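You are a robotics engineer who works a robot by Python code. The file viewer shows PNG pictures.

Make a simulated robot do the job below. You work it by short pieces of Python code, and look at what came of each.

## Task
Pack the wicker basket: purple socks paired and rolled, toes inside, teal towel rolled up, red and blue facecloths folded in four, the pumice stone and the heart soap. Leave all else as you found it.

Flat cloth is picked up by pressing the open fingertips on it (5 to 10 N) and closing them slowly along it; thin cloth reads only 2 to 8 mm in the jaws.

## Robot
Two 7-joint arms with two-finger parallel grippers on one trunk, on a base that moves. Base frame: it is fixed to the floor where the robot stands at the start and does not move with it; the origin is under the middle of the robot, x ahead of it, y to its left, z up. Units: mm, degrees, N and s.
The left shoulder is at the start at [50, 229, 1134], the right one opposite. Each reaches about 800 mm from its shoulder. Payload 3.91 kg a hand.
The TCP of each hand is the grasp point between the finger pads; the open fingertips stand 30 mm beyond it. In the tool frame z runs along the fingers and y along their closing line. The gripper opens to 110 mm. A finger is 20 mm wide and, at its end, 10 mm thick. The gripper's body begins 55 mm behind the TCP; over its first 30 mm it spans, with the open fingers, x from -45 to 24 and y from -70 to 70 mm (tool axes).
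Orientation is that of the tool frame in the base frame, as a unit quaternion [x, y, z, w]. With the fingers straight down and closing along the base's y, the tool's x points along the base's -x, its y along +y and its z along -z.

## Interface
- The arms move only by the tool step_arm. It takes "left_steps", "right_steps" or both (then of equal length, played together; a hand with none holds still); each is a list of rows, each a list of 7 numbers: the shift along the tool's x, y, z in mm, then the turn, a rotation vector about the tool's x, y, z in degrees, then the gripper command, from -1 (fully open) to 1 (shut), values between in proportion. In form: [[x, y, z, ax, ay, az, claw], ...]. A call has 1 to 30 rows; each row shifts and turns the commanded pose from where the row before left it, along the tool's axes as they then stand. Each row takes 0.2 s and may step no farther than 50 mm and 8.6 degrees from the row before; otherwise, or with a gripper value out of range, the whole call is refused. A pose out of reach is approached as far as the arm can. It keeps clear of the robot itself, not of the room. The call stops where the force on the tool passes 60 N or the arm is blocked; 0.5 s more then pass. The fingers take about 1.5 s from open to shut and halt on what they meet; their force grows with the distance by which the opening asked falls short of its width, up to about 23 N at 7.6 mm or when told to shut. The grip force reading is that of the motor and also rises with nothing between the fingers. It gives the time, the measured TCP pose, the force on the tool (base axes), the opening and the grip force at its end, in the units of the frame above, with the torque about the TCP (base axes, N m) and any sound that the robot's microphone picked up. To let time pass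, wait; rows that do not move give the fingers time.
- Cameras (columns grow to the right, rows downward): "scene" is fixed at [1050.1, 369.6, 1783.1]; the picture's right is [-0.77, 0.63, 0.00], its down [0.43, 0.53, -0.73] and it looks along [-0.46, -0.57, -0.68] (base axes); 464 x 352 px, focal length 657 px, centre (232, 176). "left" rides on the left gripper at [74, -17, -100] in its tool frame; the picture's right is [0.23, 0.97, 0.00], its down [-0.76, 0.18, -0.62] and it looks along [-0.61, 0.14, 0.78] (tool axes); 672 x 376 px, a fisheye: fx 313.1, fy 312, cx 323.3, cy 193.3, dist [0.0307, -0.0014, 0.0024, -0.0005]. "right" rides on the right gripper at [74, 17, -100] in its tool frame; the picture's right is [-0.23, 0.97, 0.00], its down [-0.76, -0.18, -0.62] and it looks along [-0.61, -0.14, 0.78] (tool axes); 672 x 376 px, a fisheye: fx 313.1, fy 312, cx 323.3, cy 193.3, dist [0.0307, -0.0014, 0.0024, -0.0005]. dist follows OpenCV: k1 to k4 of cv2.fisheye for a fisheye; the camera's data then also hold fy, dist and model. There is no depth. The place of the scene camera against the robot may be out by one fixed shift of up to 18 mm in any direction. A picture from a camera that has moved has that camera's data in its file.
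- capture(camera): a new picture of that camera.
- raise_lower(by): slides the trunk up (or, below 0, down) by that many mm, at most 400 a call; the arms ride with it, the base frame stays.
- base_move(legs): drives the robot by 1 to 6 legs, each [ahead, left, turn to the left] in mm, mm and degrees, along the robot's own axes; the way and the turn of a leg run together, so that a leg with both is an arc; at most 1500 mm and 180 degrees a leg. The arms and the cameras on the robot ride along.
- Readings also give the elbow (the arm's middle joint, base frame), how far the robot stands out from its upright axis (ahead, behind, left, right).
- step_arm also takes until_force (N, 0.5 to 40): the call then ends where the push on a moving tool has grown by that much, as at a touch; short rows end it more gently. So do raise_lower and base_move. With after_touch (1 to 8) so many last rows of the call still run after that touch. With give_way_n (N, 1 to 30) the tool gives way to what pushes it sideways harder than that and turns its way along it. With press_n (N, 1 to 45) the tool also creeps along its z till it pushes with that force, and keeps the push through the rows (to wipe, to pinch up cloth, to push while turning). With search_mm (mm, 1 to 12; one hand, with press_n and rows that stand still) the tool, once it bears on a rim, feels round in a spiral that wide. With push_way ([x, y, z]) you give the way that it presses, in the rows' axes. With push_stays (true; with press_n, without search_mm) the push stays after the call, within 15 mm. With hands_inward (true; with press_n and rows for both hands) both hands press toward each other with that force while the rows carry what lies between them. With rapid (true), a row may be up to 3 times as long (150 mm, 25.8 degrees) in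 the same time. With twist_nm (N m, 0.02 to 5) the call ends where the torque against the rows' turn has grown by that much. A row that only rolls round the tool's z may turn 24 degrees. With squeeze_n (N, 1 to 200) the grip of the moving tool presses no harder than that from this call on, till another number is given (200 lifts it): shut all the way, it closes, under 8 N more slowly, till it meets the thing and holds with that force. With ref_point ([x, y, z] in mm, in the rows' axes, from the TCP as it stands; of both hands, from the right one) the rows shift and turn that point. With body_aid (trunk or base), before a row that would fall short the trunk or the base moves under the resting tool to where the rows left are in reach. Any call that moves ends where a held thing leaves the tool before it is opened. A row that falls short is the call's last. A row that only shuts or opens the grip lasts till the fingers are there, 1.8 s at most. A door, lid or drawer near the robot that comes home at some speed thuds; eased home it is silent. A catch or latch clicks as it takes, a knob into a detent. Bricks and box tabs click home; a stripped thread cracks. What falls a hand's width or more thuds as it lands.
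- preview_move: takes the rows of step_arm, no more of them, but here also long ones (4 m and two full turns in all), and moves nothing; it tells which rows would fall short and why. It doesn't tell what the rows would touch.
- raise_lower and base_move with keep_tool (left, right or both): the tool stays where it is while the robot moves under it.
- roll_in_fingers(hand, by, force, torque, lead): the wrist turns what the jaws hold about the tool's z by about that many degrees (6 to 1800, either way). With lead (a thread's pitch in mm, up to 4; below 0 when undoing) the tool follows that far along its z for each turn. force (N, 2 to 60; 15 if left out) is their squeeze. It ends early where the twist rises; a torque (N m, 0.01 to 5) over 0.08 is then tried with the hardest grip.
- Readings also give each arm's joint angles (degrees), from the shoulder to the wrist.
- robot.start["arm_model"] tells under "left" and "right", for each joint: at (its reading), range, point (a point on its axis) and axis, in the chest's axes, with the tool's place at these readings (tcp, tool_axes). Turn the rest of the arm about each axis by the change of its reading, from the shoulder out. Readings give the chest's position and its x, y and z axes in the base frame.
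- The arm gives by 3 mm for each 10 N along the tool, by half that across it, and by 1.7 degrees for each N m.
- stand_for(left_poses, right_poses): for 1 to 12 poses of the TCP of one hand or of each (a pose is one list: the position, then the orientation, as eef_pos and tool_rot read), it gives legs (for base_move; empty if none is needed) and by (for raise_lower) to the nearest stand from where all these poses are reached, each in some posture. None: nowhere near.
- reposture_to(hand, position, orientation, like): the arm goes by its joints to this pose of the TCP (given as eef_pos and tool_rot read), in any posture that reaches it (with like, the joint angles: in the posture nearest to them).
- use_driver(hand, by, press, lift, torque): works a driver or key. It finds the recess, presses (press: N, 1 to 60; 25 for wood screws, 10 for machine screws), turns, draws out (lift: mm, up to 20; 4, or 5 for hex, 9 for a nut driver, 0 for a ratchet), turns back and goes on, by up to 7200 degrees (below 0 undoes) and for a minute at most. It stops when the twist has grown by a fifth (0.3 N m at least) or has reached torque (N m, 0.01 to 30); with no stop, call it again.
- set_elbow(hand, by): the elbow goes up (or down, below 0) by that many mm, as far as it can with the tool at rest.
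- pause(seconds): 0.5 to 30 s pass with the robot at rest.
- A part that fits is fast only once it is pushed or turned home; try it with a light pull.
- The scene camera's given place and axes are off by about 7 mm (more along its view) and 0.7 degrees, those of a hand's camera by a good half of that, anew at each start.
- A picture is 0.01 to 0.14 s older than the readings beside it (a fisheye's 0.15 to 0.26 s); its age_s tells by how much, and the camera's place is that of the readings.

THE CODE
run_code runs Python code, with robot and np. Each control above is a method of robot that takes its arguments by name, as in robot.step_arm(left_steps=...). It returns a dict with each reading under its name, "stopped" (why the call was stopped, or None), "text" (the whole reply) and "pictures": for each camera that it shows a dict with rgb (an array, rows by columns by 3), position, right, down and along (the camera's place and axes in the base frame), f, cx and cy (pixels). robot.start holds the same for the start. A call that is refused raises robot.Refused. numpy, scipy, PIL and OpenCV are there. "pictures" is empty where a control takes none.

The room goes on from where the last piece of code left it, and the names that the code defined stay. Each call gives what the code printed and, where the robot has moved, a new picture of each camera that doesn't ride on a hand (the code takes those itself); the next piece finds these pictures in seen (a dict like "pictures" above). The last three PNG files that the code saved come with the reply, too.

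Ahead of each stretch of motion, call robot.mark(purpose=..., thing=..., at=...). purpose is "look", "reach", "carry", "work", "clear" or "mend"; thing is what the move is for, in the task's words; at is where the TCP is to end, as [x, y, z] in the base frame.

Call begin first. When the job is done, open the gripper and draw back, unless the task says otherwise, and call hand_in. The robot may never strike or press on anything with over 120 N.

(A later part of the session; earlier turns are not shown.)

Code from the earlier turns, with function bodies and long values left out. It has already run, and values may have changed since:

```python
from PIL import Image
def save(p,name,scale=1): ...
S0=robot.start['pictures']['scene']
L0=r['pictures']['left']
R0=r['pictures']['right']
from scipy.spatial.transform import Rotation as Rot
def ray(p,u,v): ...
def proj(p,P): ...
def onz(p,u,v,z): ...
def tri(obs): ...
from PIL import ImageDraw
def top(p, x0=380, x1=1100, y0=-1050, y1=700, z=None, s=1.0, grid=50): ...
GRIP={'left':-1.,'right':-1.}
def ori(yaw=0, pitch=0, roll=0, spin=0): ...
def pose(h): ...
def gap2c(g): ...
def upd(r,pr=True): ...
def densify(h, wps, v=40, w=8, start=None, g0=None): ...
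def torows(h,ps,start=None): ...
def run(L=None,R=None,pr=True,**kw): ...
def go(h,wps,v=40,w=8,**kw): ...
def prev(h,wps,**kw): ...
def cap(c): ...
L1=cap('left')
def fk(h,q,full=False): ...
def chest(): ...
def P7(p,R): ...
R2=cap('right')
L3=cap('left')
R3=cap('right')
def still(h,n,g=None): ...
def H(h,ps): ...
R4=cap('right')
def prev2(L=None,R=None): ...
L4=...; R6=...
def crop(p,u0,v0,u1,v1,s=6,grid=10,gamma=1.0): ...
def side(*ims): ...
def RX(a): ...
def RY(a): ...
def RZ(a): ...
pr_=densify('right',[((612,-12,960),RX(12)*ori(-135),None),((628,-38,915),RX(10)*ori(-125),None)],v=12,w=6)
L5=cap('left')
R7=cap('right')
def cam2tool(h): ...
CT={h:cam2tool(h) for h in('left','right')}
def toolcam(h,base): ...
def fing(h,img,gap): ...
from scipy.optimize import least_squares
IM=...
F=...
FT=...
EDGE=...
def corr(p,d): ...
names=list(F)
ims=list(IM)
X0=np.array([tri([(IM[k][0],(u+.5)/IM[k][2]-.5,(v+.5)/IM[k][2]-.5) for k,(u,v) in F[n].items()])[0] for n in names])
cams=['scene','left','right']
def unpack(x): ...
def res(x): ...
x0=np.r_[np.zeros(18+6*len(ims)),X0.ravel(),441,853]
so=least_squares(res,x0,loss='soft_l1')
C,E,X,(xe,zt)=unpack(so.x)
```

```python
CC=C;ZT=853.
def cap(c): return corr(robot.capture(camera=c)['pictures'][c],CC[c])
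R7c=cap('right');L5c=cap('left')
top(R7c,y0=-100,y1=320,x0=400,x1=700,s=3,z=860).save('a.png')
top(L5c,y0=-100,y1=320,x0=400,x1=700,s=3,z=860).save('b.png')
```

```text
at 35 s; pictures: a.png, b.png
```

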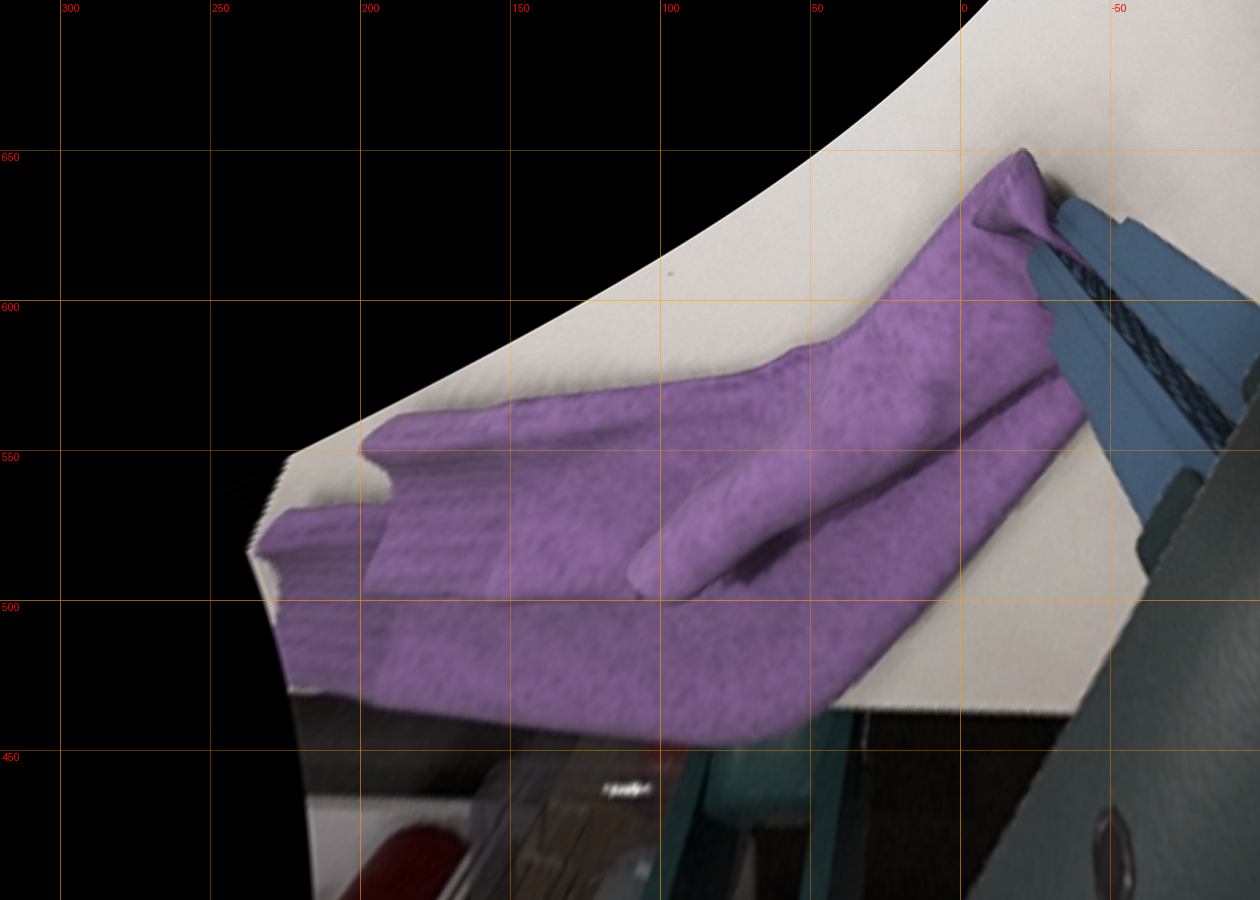

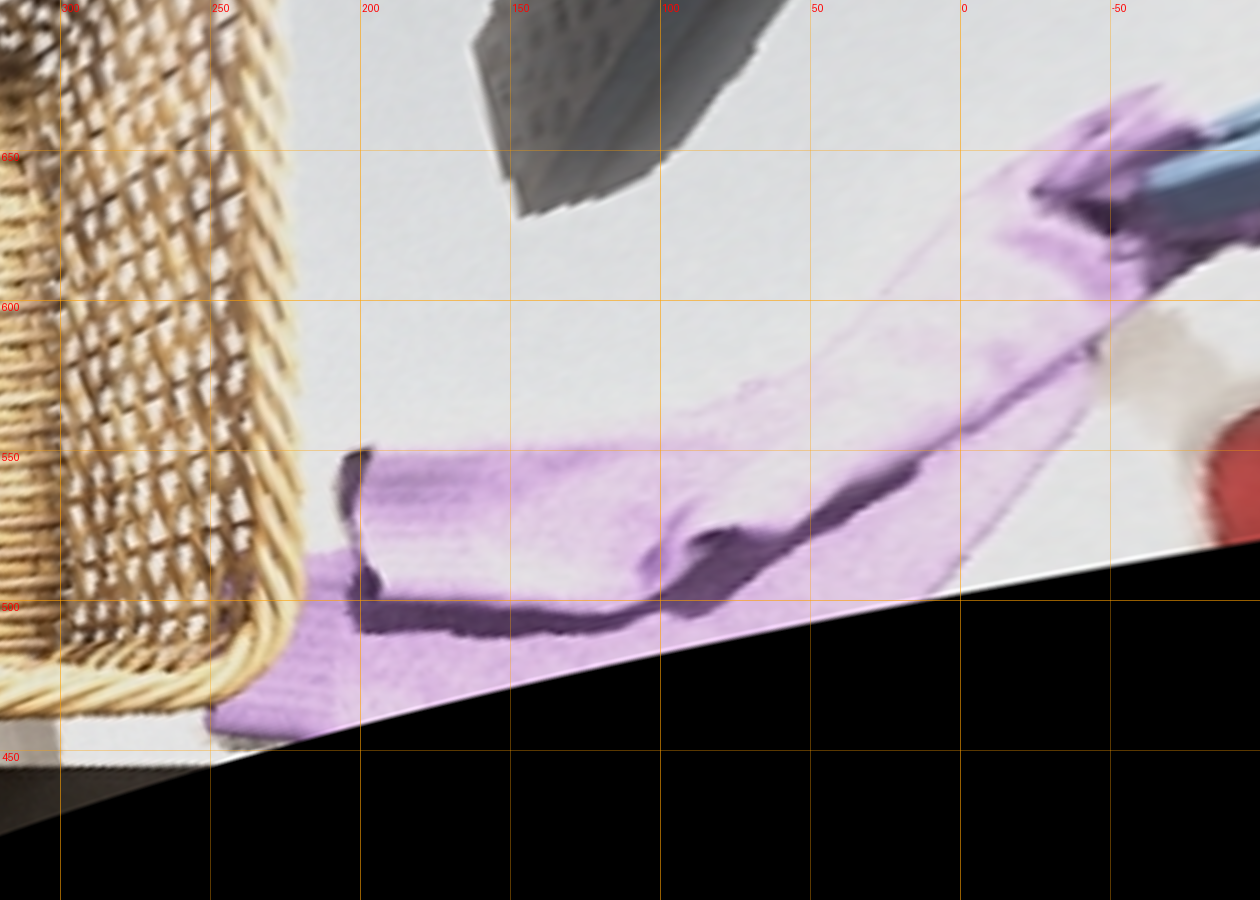

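```python
pl_=densify('left',[((530,260,1030),ori(5,0,-8),50),((540,176,925),ori(0),36)],v=35,w=7)
if prev2(pl_):
    robot.mark(purpose='reach',thing='purple socks',at=[540,176,888])
    run(pl_)
    L6=cap('left');save(L6,'l.png',2);top(L6,y0=0,y1=320,x0=430,x1=650,s=4,z=860).save('b.png')
```

```text
PREV every row is in reach
t 37.4 stopped None
  left [540.4 175.8 924.2] F [0.0, 0.1, 0.0] gap 35.6 gf 0.1 q [  95   48 -115  126 -100   71 -101]
  right [627.7 -37.9 915.1] F [-0.2, -0.3, -0.1] gap 3.2 gf 23.2 q [  97   22 -117  100  -84   55   19]
at 37 s; pictures: scene, l.png, b.png
```

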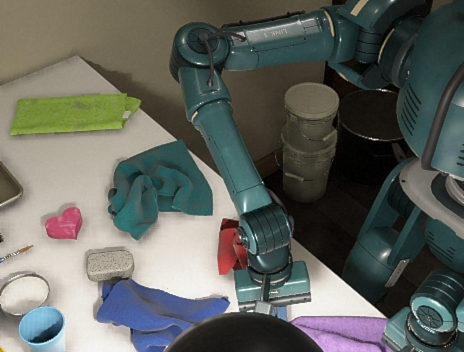

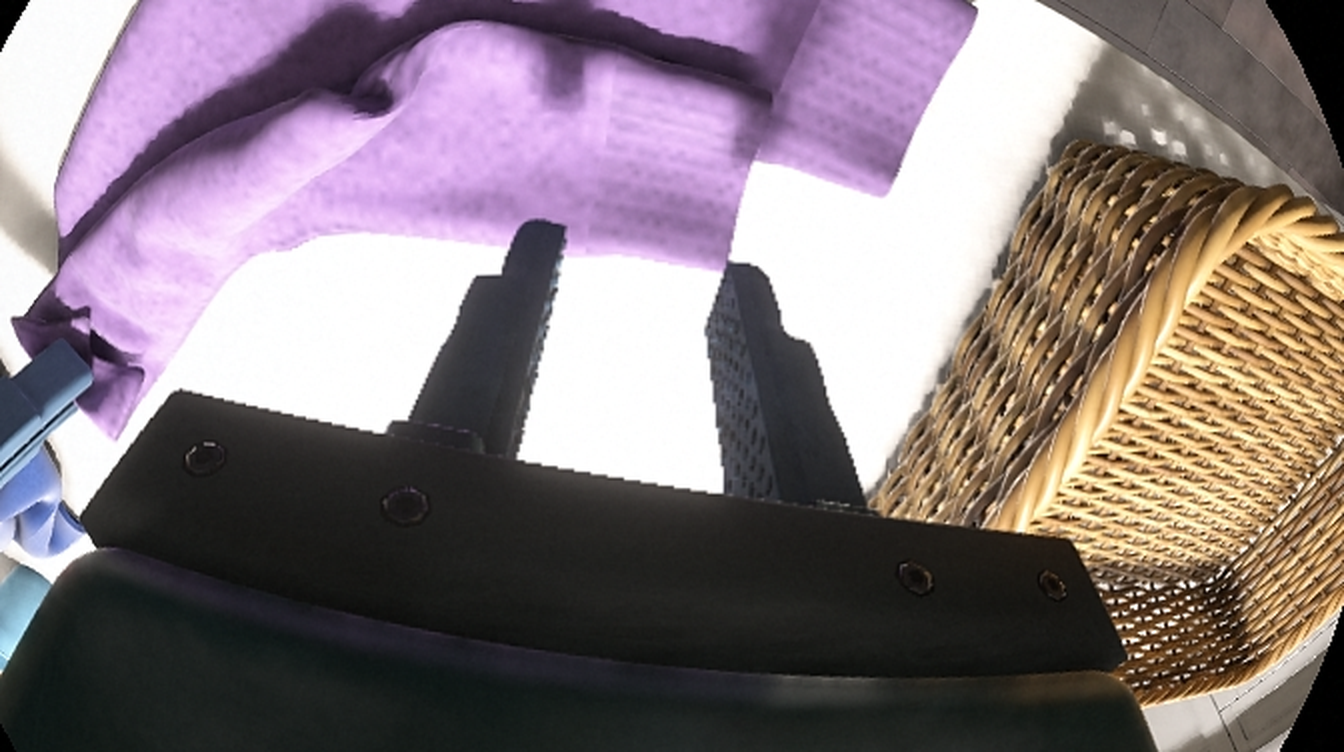

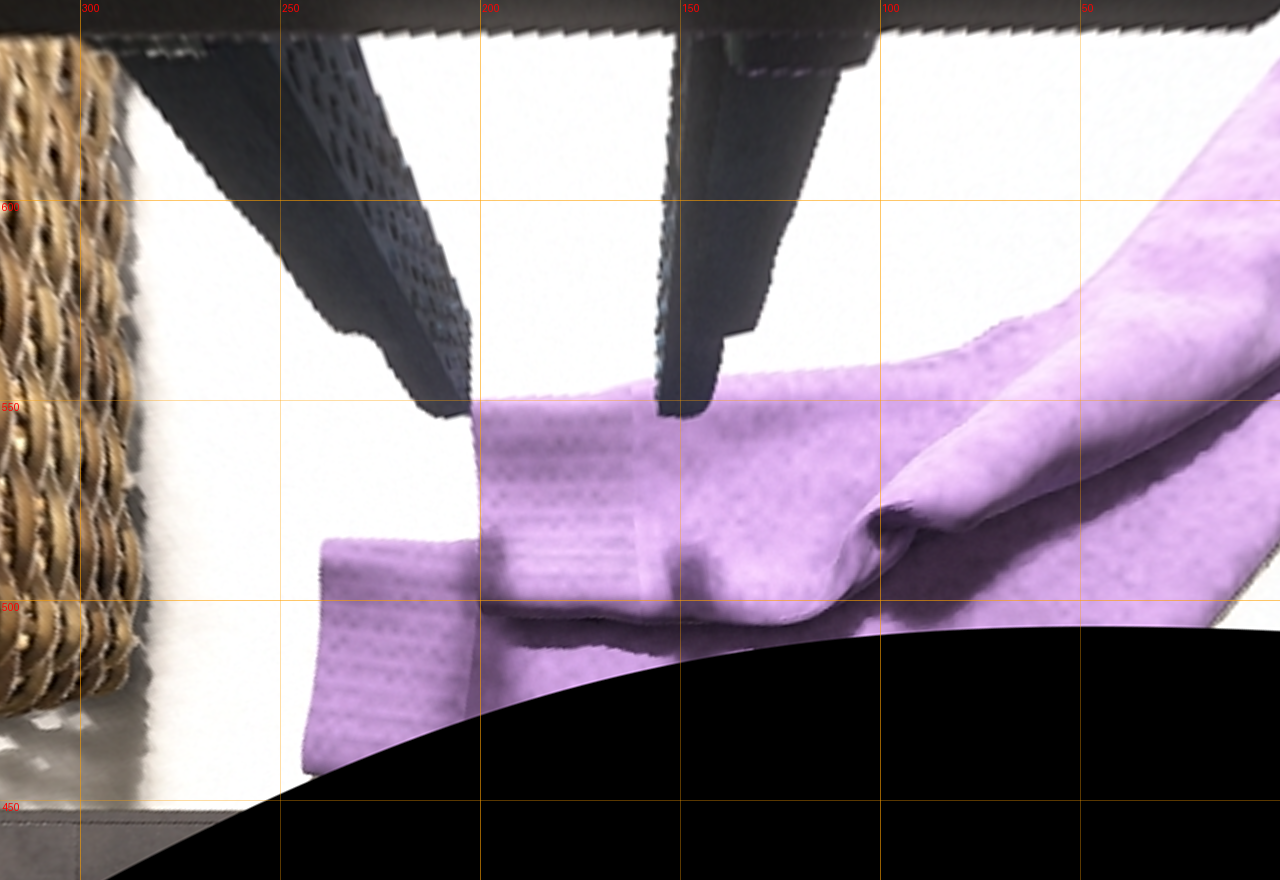

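```python
def pinch(h,pos,R=None,f=6,n=6,zlo=872,sq=None,above=None):
    p,R0=pose(h);R=R0 if R is None else R
    tgt=np.array([pos[0],pos[1],zlo]);
    if above is not None: go(h,[((pos[0],pos[1],above),R,None)],v=25,pr=False)
    go(h,[(tgt,R,None)],v=5,until_force=3,pr=False)
    kw={} if sq is None else {'squeeze_n':sq}
    r=run(**H(h,still(h,n,0)+[(*pose(h),1.)]*2),press_n=f,**kw)
    return r
pinch('left',(537,174),above=900)
L6=cap('left');save(L6,'l.png',2)
```

```text
t 47.3 stopped None
  left [537.  173.3 882.2] F [-0.3, 0.7, 6.2] gap 5.5 gf 2.5 q [  90   46 -118  124 -107   67  -99]
  right [627.7 -38.  915.5] F [-0.1, -0.1, 0.4] gap 3.2 gf 22.8 q [  96   22 -117   99  -85   55   19]
at 47 s; pictures: scene, l.png
```

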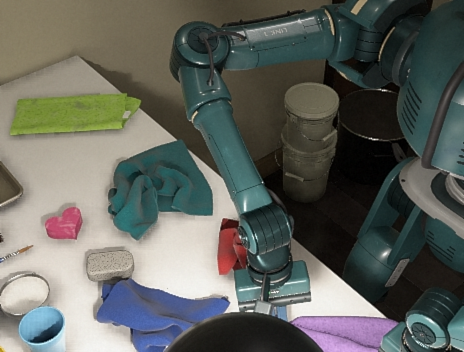

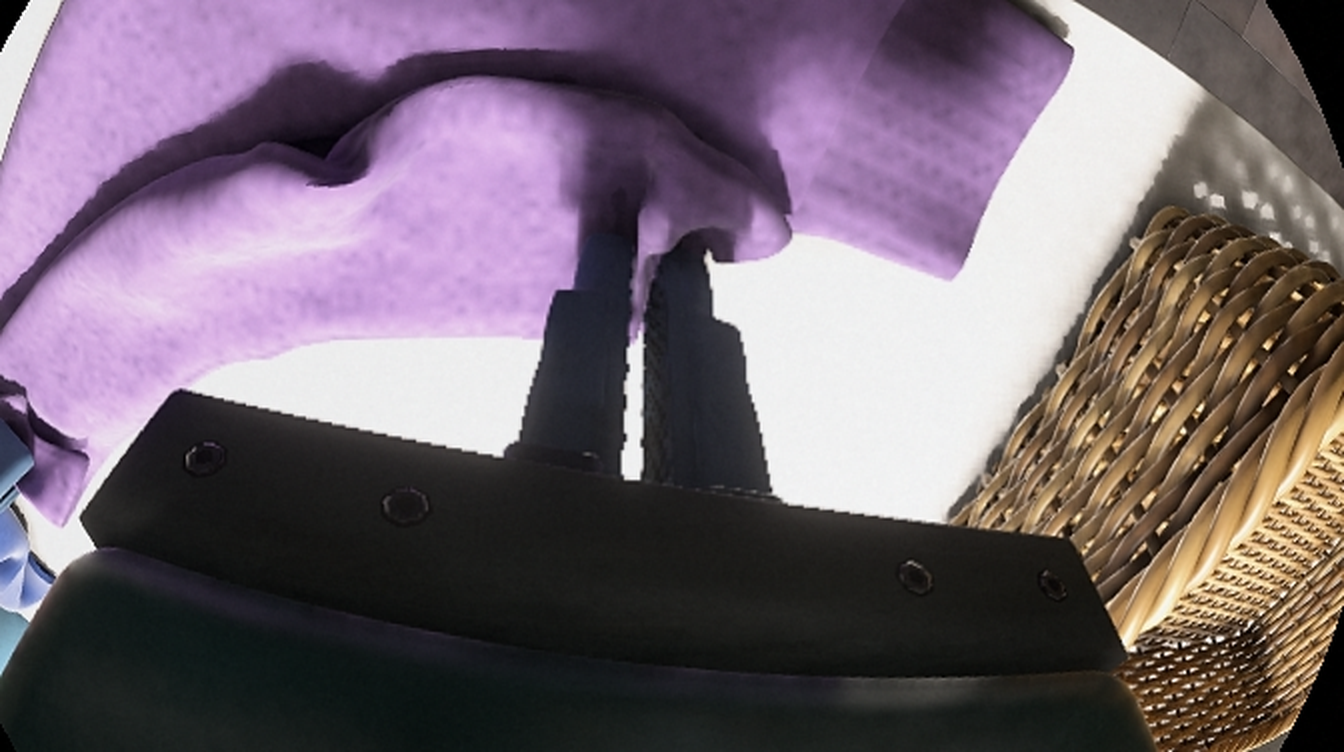

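```python
def both(wl,wr,v=20,w=6):
    # synchronised waypoints
    L=[];R=[];sl=pose('left');sr=pose('right');gl=GRIP['left'];gr=GRIP['right']
    for a,b in zip(wl,wr):
        n=max(len(densify('left',[a],v,w,sl,gl)),len(densify('right',[b],v,w,sr,gr)))
        A=densify('left',[tuple(a[:3])+(n,)],v,w,sl,gl);B=densify('right',[tuple(b[:3])+(n,)],v,w,sr,gr)
        L+=A;R+=B;sl=A[-1][:2];gl=A[-1][2];sr=B[-1][:2];gr=B[-1][2]
    return L,R
wl=[((535,173,885),None,0,2),((530,175,935),None,None),((458,190,940),None,None),((462,188,912),None,None)]
wr=[(None,None,None),((615,-35,940),ori(-132),None),((535,-18,945),None,None),((538,-18,916),None,None)]
pl_,pr_=both(wl,wr,v=15)
if prev2(pl_,pr_):
    robot.mark(purpose='carry',thing='purple socks',at=[462,188,912])
    run(pl_,pr_)
    L6=cap('left');R7=cap('right');save(L6,'l.png',2);save(R7,'r.png',2);top(R7,y0=-100,y1=320,x0=400,x1=700,s=3,z=860).save('a.png')
```

```text
PREV every row is in reach
t 50.6 stopped None
  left [462.  189.2 910.3] F [0.0, -0.1, 0.2] gap 3.2 gf 22.8 q [  92   55 -120  141 -112   71  -90]
  right [537.7 -18.  915.3] F [0.1, 0.4, -0.4] gap 3.2 gf 23.5 q [ 101   12 -120  112  -90   60   49]
at 51 s; pictures: scene, l.png, r.png, a.png
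```

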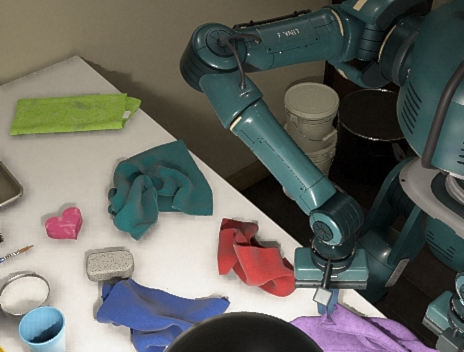

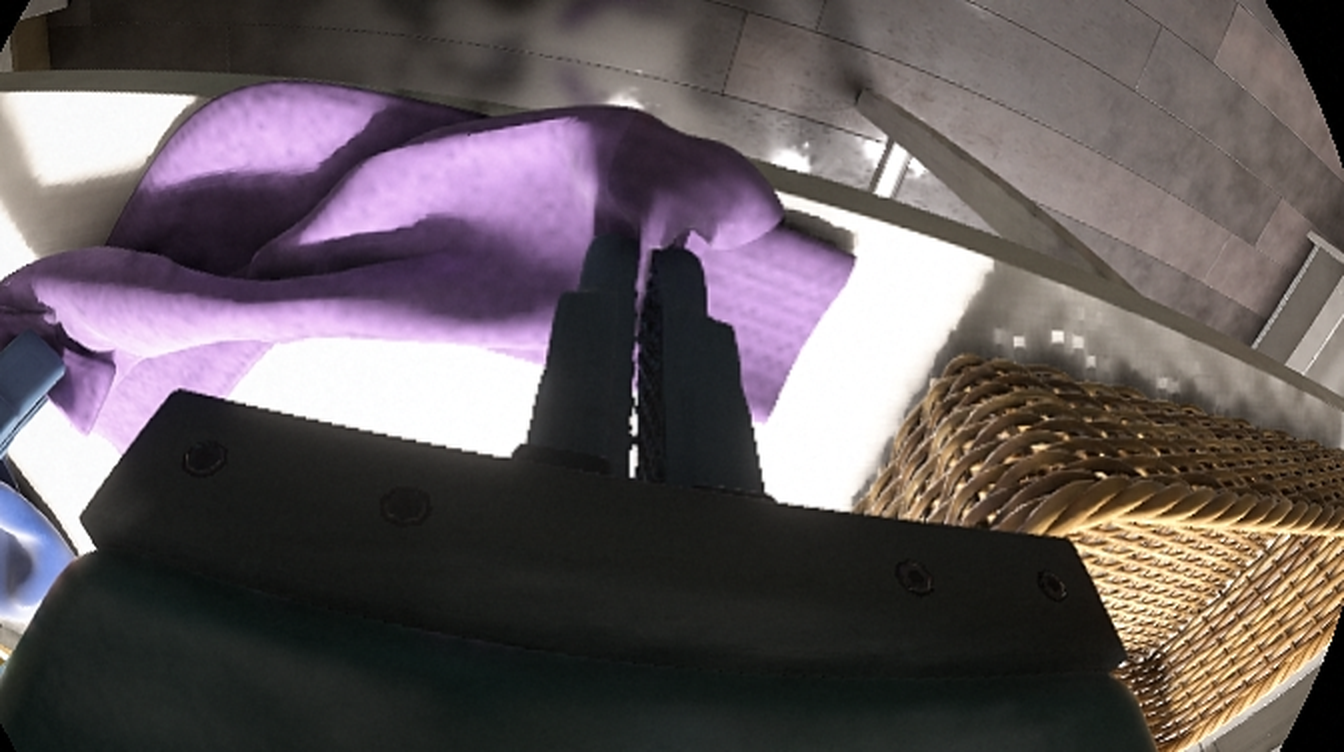

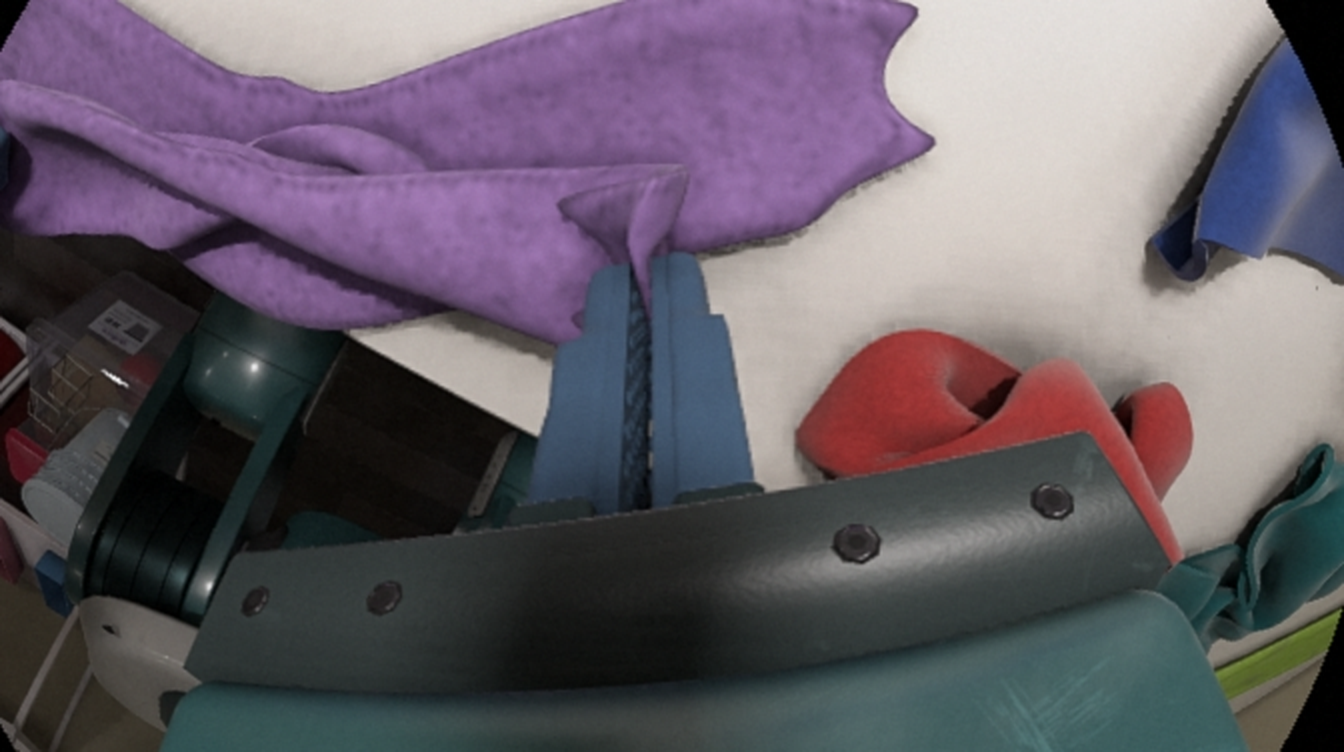

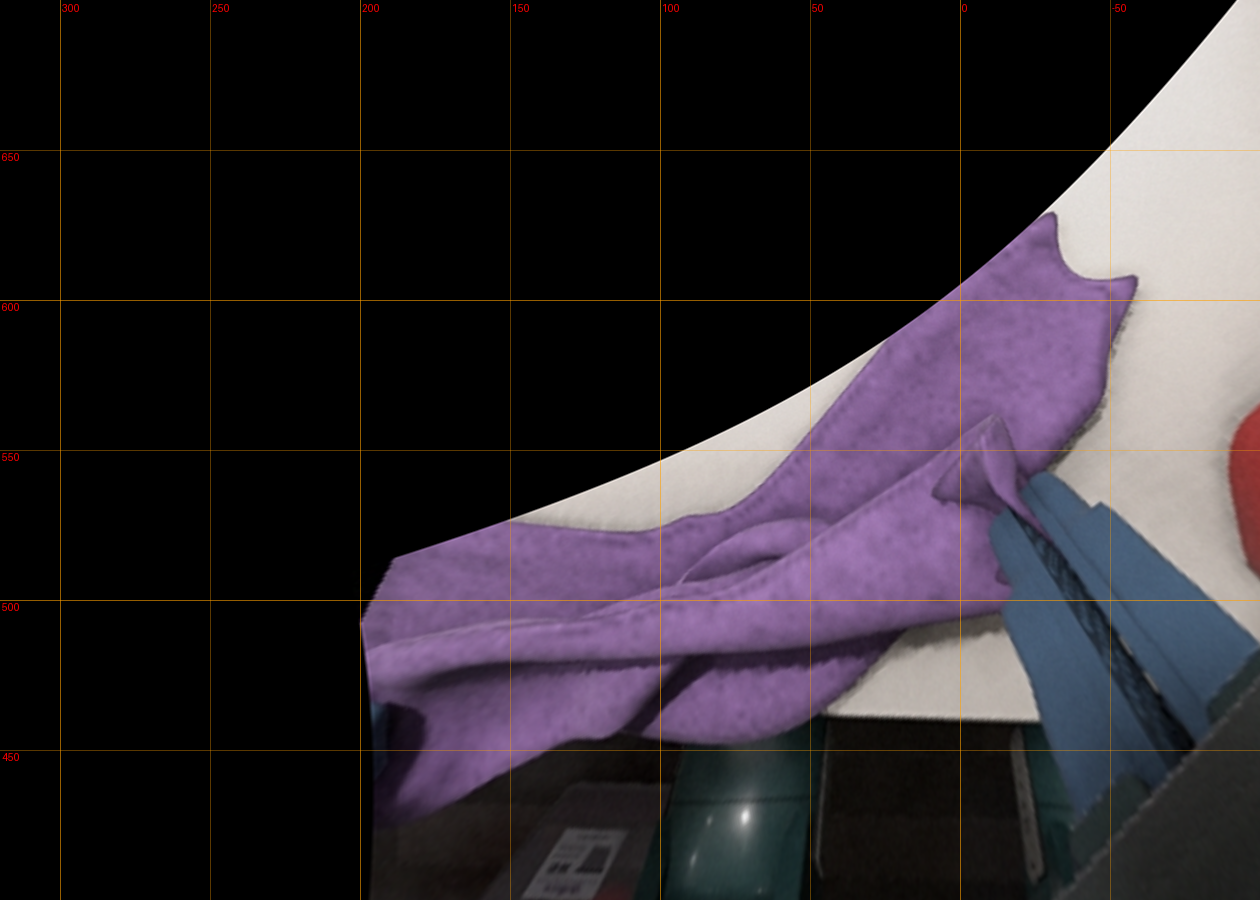

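```python
wl=[((455,190,965),None,None),((436,188,968),None,None)]
wr=[((532,-16,968),None,None),((512,-14,971),None,None)]
pl_,pr_=both(wl,wr,v=15)
if prev2(pl_,pr_):
    robot.mark(purpose='carry',thing='purple socks',at=[436,188,968])
    run(pl_,pr_)
    L6=cap('left');R7=cap('right');save(L6,'l.png',2);save(R7,'r.png',2);top(R7,y0=-100,y1=320,x0=400,x1=700,s=3,z=860).save('a.png')
```

```text
PREV left hand would fall short: row 3, 4, 5, 6 (row 3: joint 4 at its end (1 is at the shoulder); short by 8.0 mm and 0.0 degrees; the last pose is in reach with the trunk moved by -200.0 mm; with body_aid the robot looks for a place from which the rows are in reach)
at 53 s; pictures: scene
```

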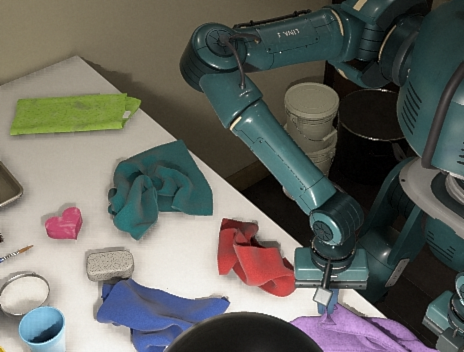

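```python
wl=[((455,190,962),ori(0,-15),None),((436,188,966),ori(0,-20),None)]
wr=[((532,-16,968),None,None),((512,-14,971),None,None)]
pl_,pr_=both(wl,wr,v=15)
if prev2(pl_,pr_):
    robot.mark(purpose='carry',thing='purple socks',at=[436,188,966])
    run(pl_,pr_)
    L6=cap('left');R7=cap('right');save(L6,'l.png',2);save(R7,'r.png',2);top(R7,y0=-100,y1=320,x0=400,x1=700,s=3,z=860).save('a.png')
```

```text
PREV every row is in reach
t 57.8 stopped None
  left [436.  187.  966.2] F [0.0, 0.1, -0.2] gap 3.2 gf 23.1 q [  98   55 -113  137  -79   79 -102]
  right [512.7 -14.4 971.9] F [0.3, 0.2, -0.4] gap 3.2 gf 22.9 q [ 108   13 -115  119  -84   64   52]
at 58 s; pictures: scene, l.png, r.png, a.png
```

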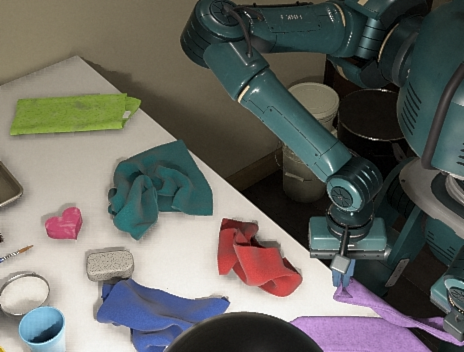

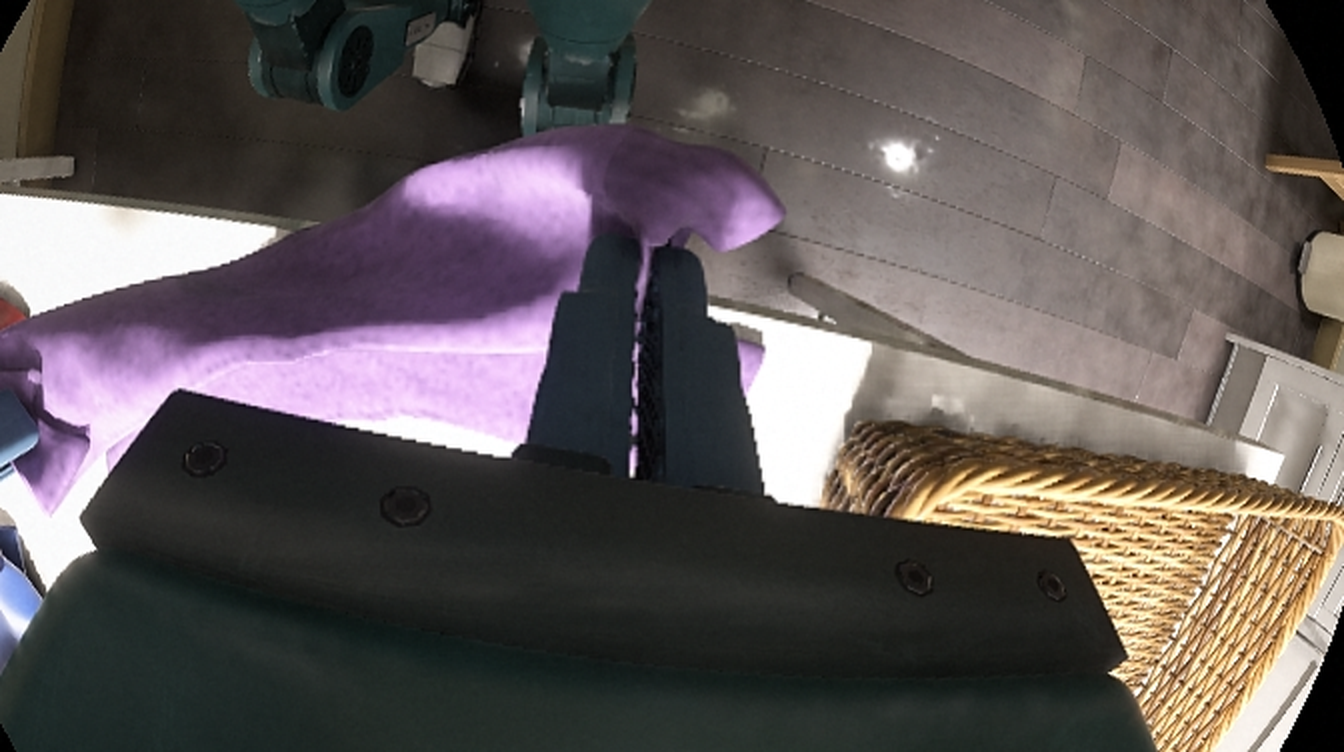

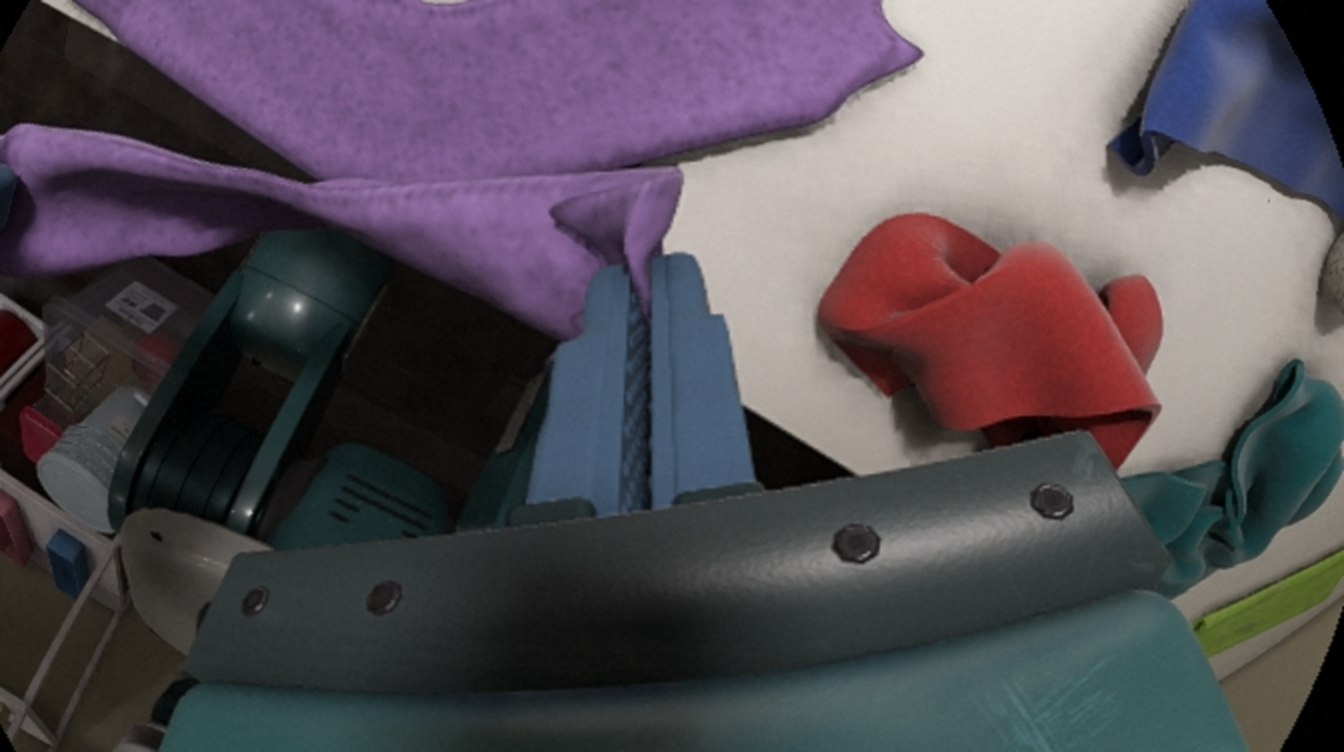

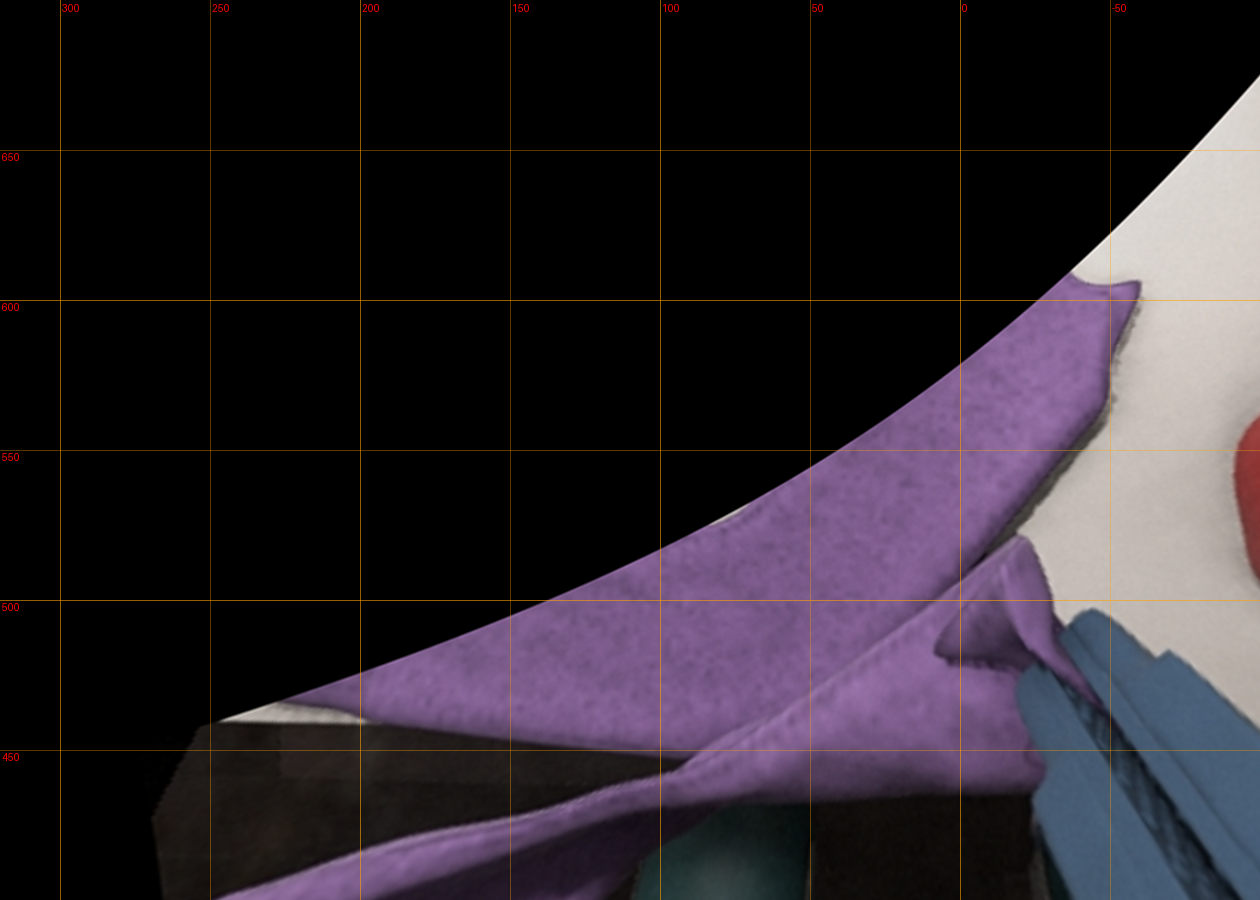

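```python
wl=[((445,188,935),ori(0,-12),None),((480,188,912),ori(0,-5),None),((506,188,900),ori(0),None)]
wr=[((520,-14,940),None,None),((553,-16,918),None,None),((578,-20,907),None,None)]
pl_,pr_=both(wl,wr,v=12)
if prev2(pl_,pr_):
    robot.mark(purpose='carry',thing='purple socks',at=[506,188,900])
    run(pl_,pr_)
    L6=cap('left');R7=cap('right');save(L6,'l.png',2);save(R7,'r.png',2);top(R7,y0=-100,y1=320,x0=400,x1=700,s=3,z=860).save('a.png')
```

```text
PREV every row is in reach
t 60.6 stopped None
  left [506.  188.5 900.2] F [-0.3, -0.1, 0.2] gap 3.2 gf 23.2 q [  93   52 -120  132 -108   69  -97]
  right [577.8 -19.8 906.4] F [0.4, -0.1, 0.0] gap 3.2 gf 22.7 q [  99   13 -120  104  -88   60   41]
at 61 s; pictures: scene, l.png, r.png, a.png
```

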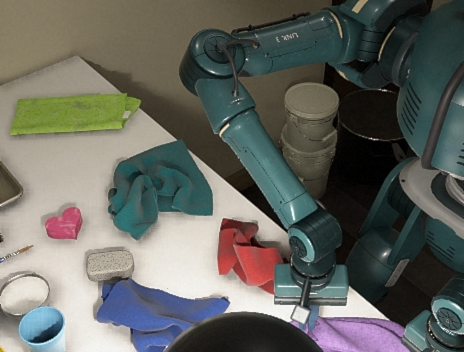

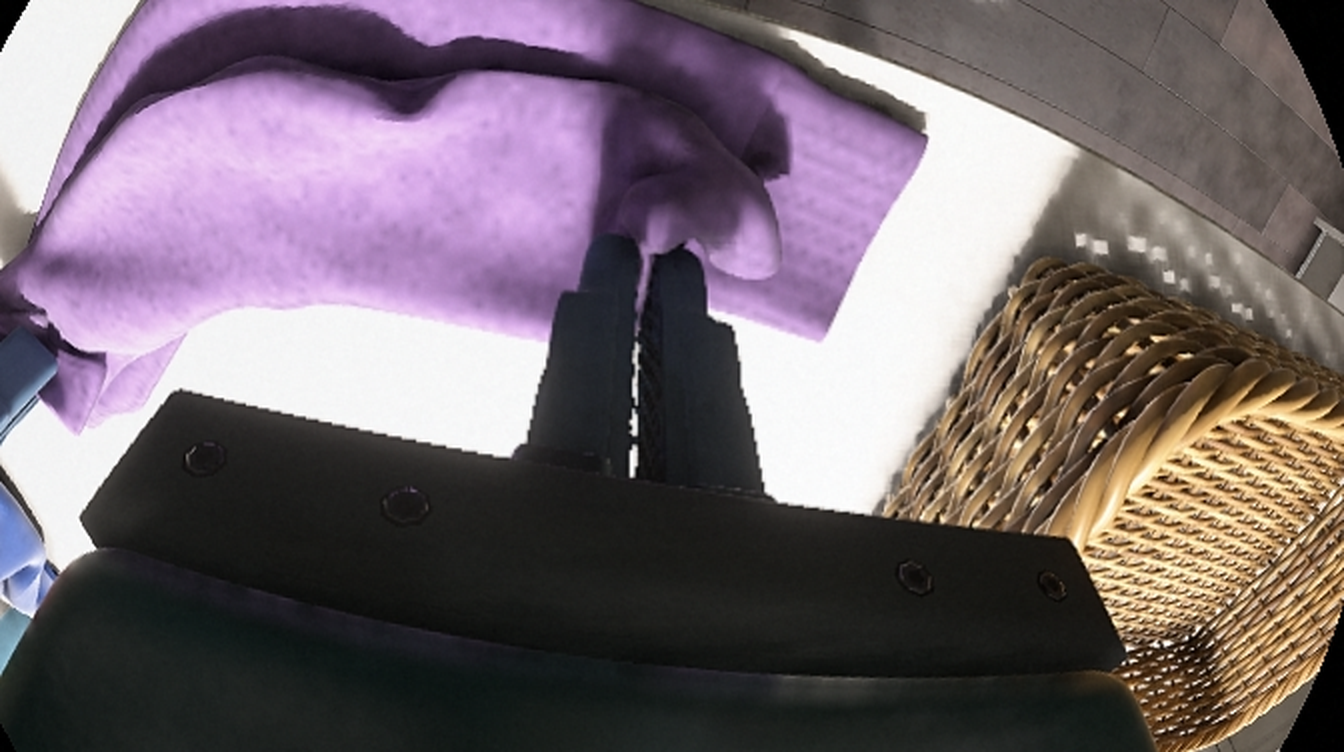

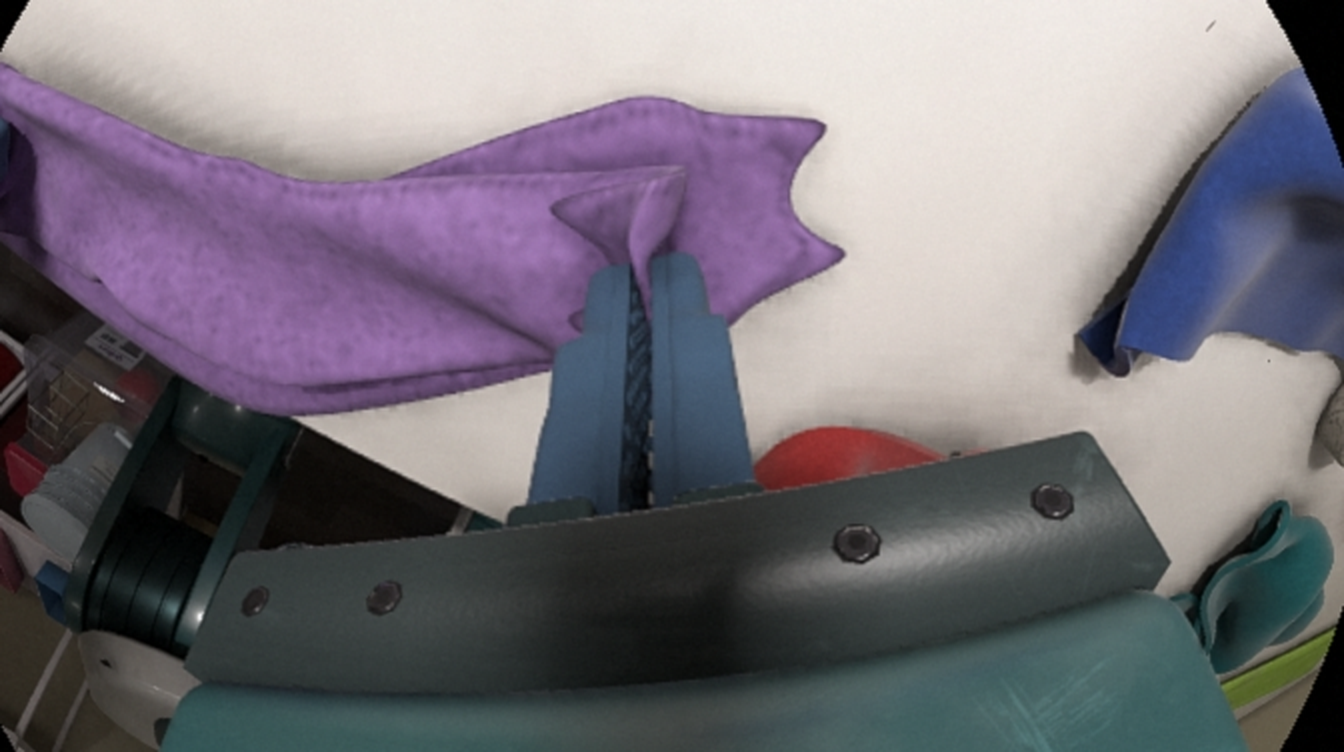

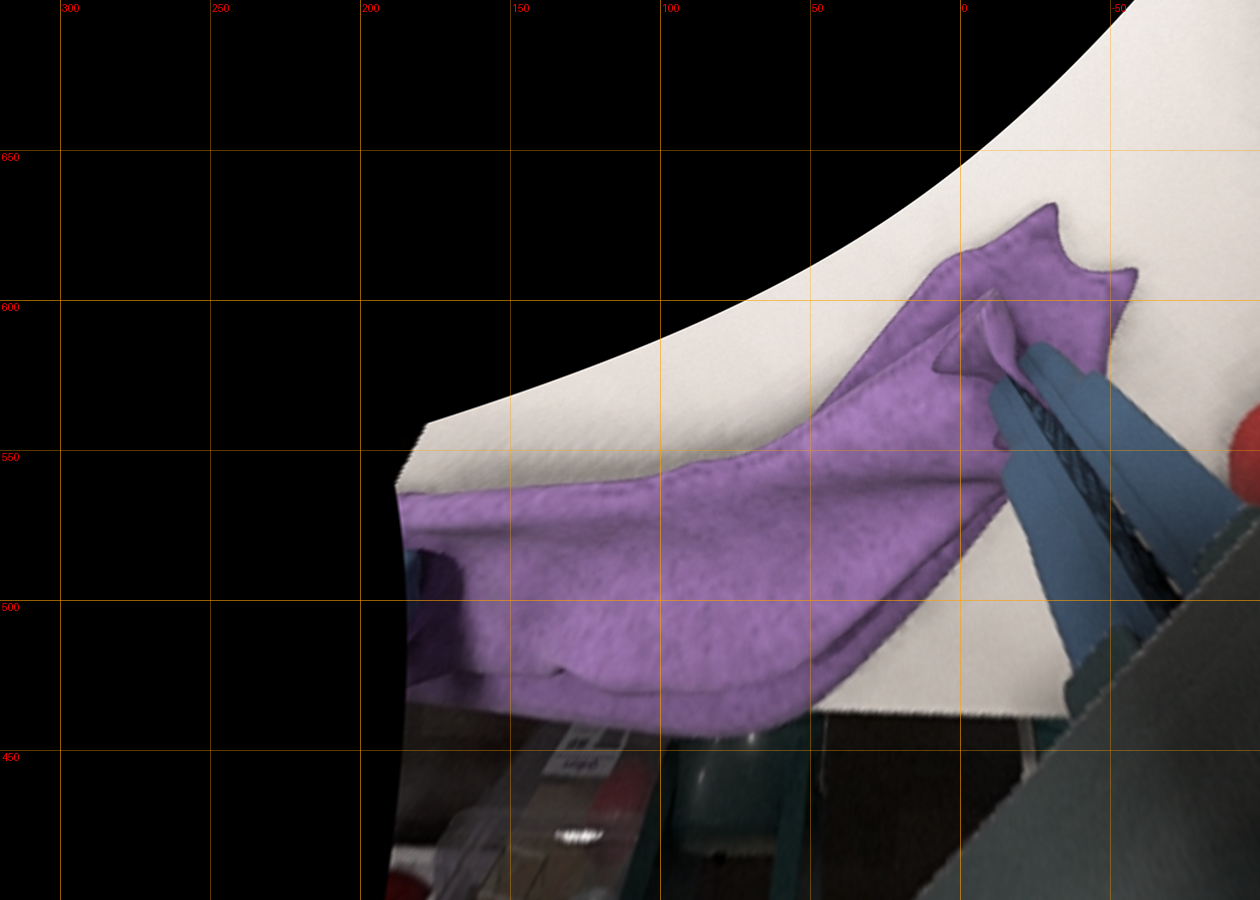

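```python
robot.mark(purpose='clear',thing='purple socks',at=[590,-28,925])
wl=[((503,188,897),None,None),((503,190,899),None,36),((505,195,950),None,50),((520,300,1050),ori(10,-10,-30),110)]
wr=[((585,-21,903),None,None),((585,-21,905),None,40),((590,-28,930),ori(-132),56),(None,None,None)]
pl_,pr_=both(wl,wr,v=25)
pl_=pl_[:2]+[pl_[1]]*2+pl_[2:];pr_=pr_[:2]+[pr_[1]]*2+pr_[2:]
if prev2(pl_,pr_):
    run(pl_,pr_)
    L6=cap('left');R7=cap('right');save(L6,'l.png',2);save(R7,'r.png',2);top(R7,y0=-100,y1=320,x0=400,x1=700,s=3,z=860).save('a.png')
```

```text
PREV every row is in reach
t 63.6 stopped None
  left [ 520.7  300.8 1049.8] F [-0.2, 0.3, -0.2] gap 109.9 gf 0.0 q [ 106   90 -105  121  -60   79 -144]
  right [589.9 -27.9 929.6] F [0.0, -0.1, -0.2] gap 56.6 gf 0.1 q [ 101   15 -119  104  -85   63   37]
at 64 s; pictures: scene, l.png, r.png, a.png
```

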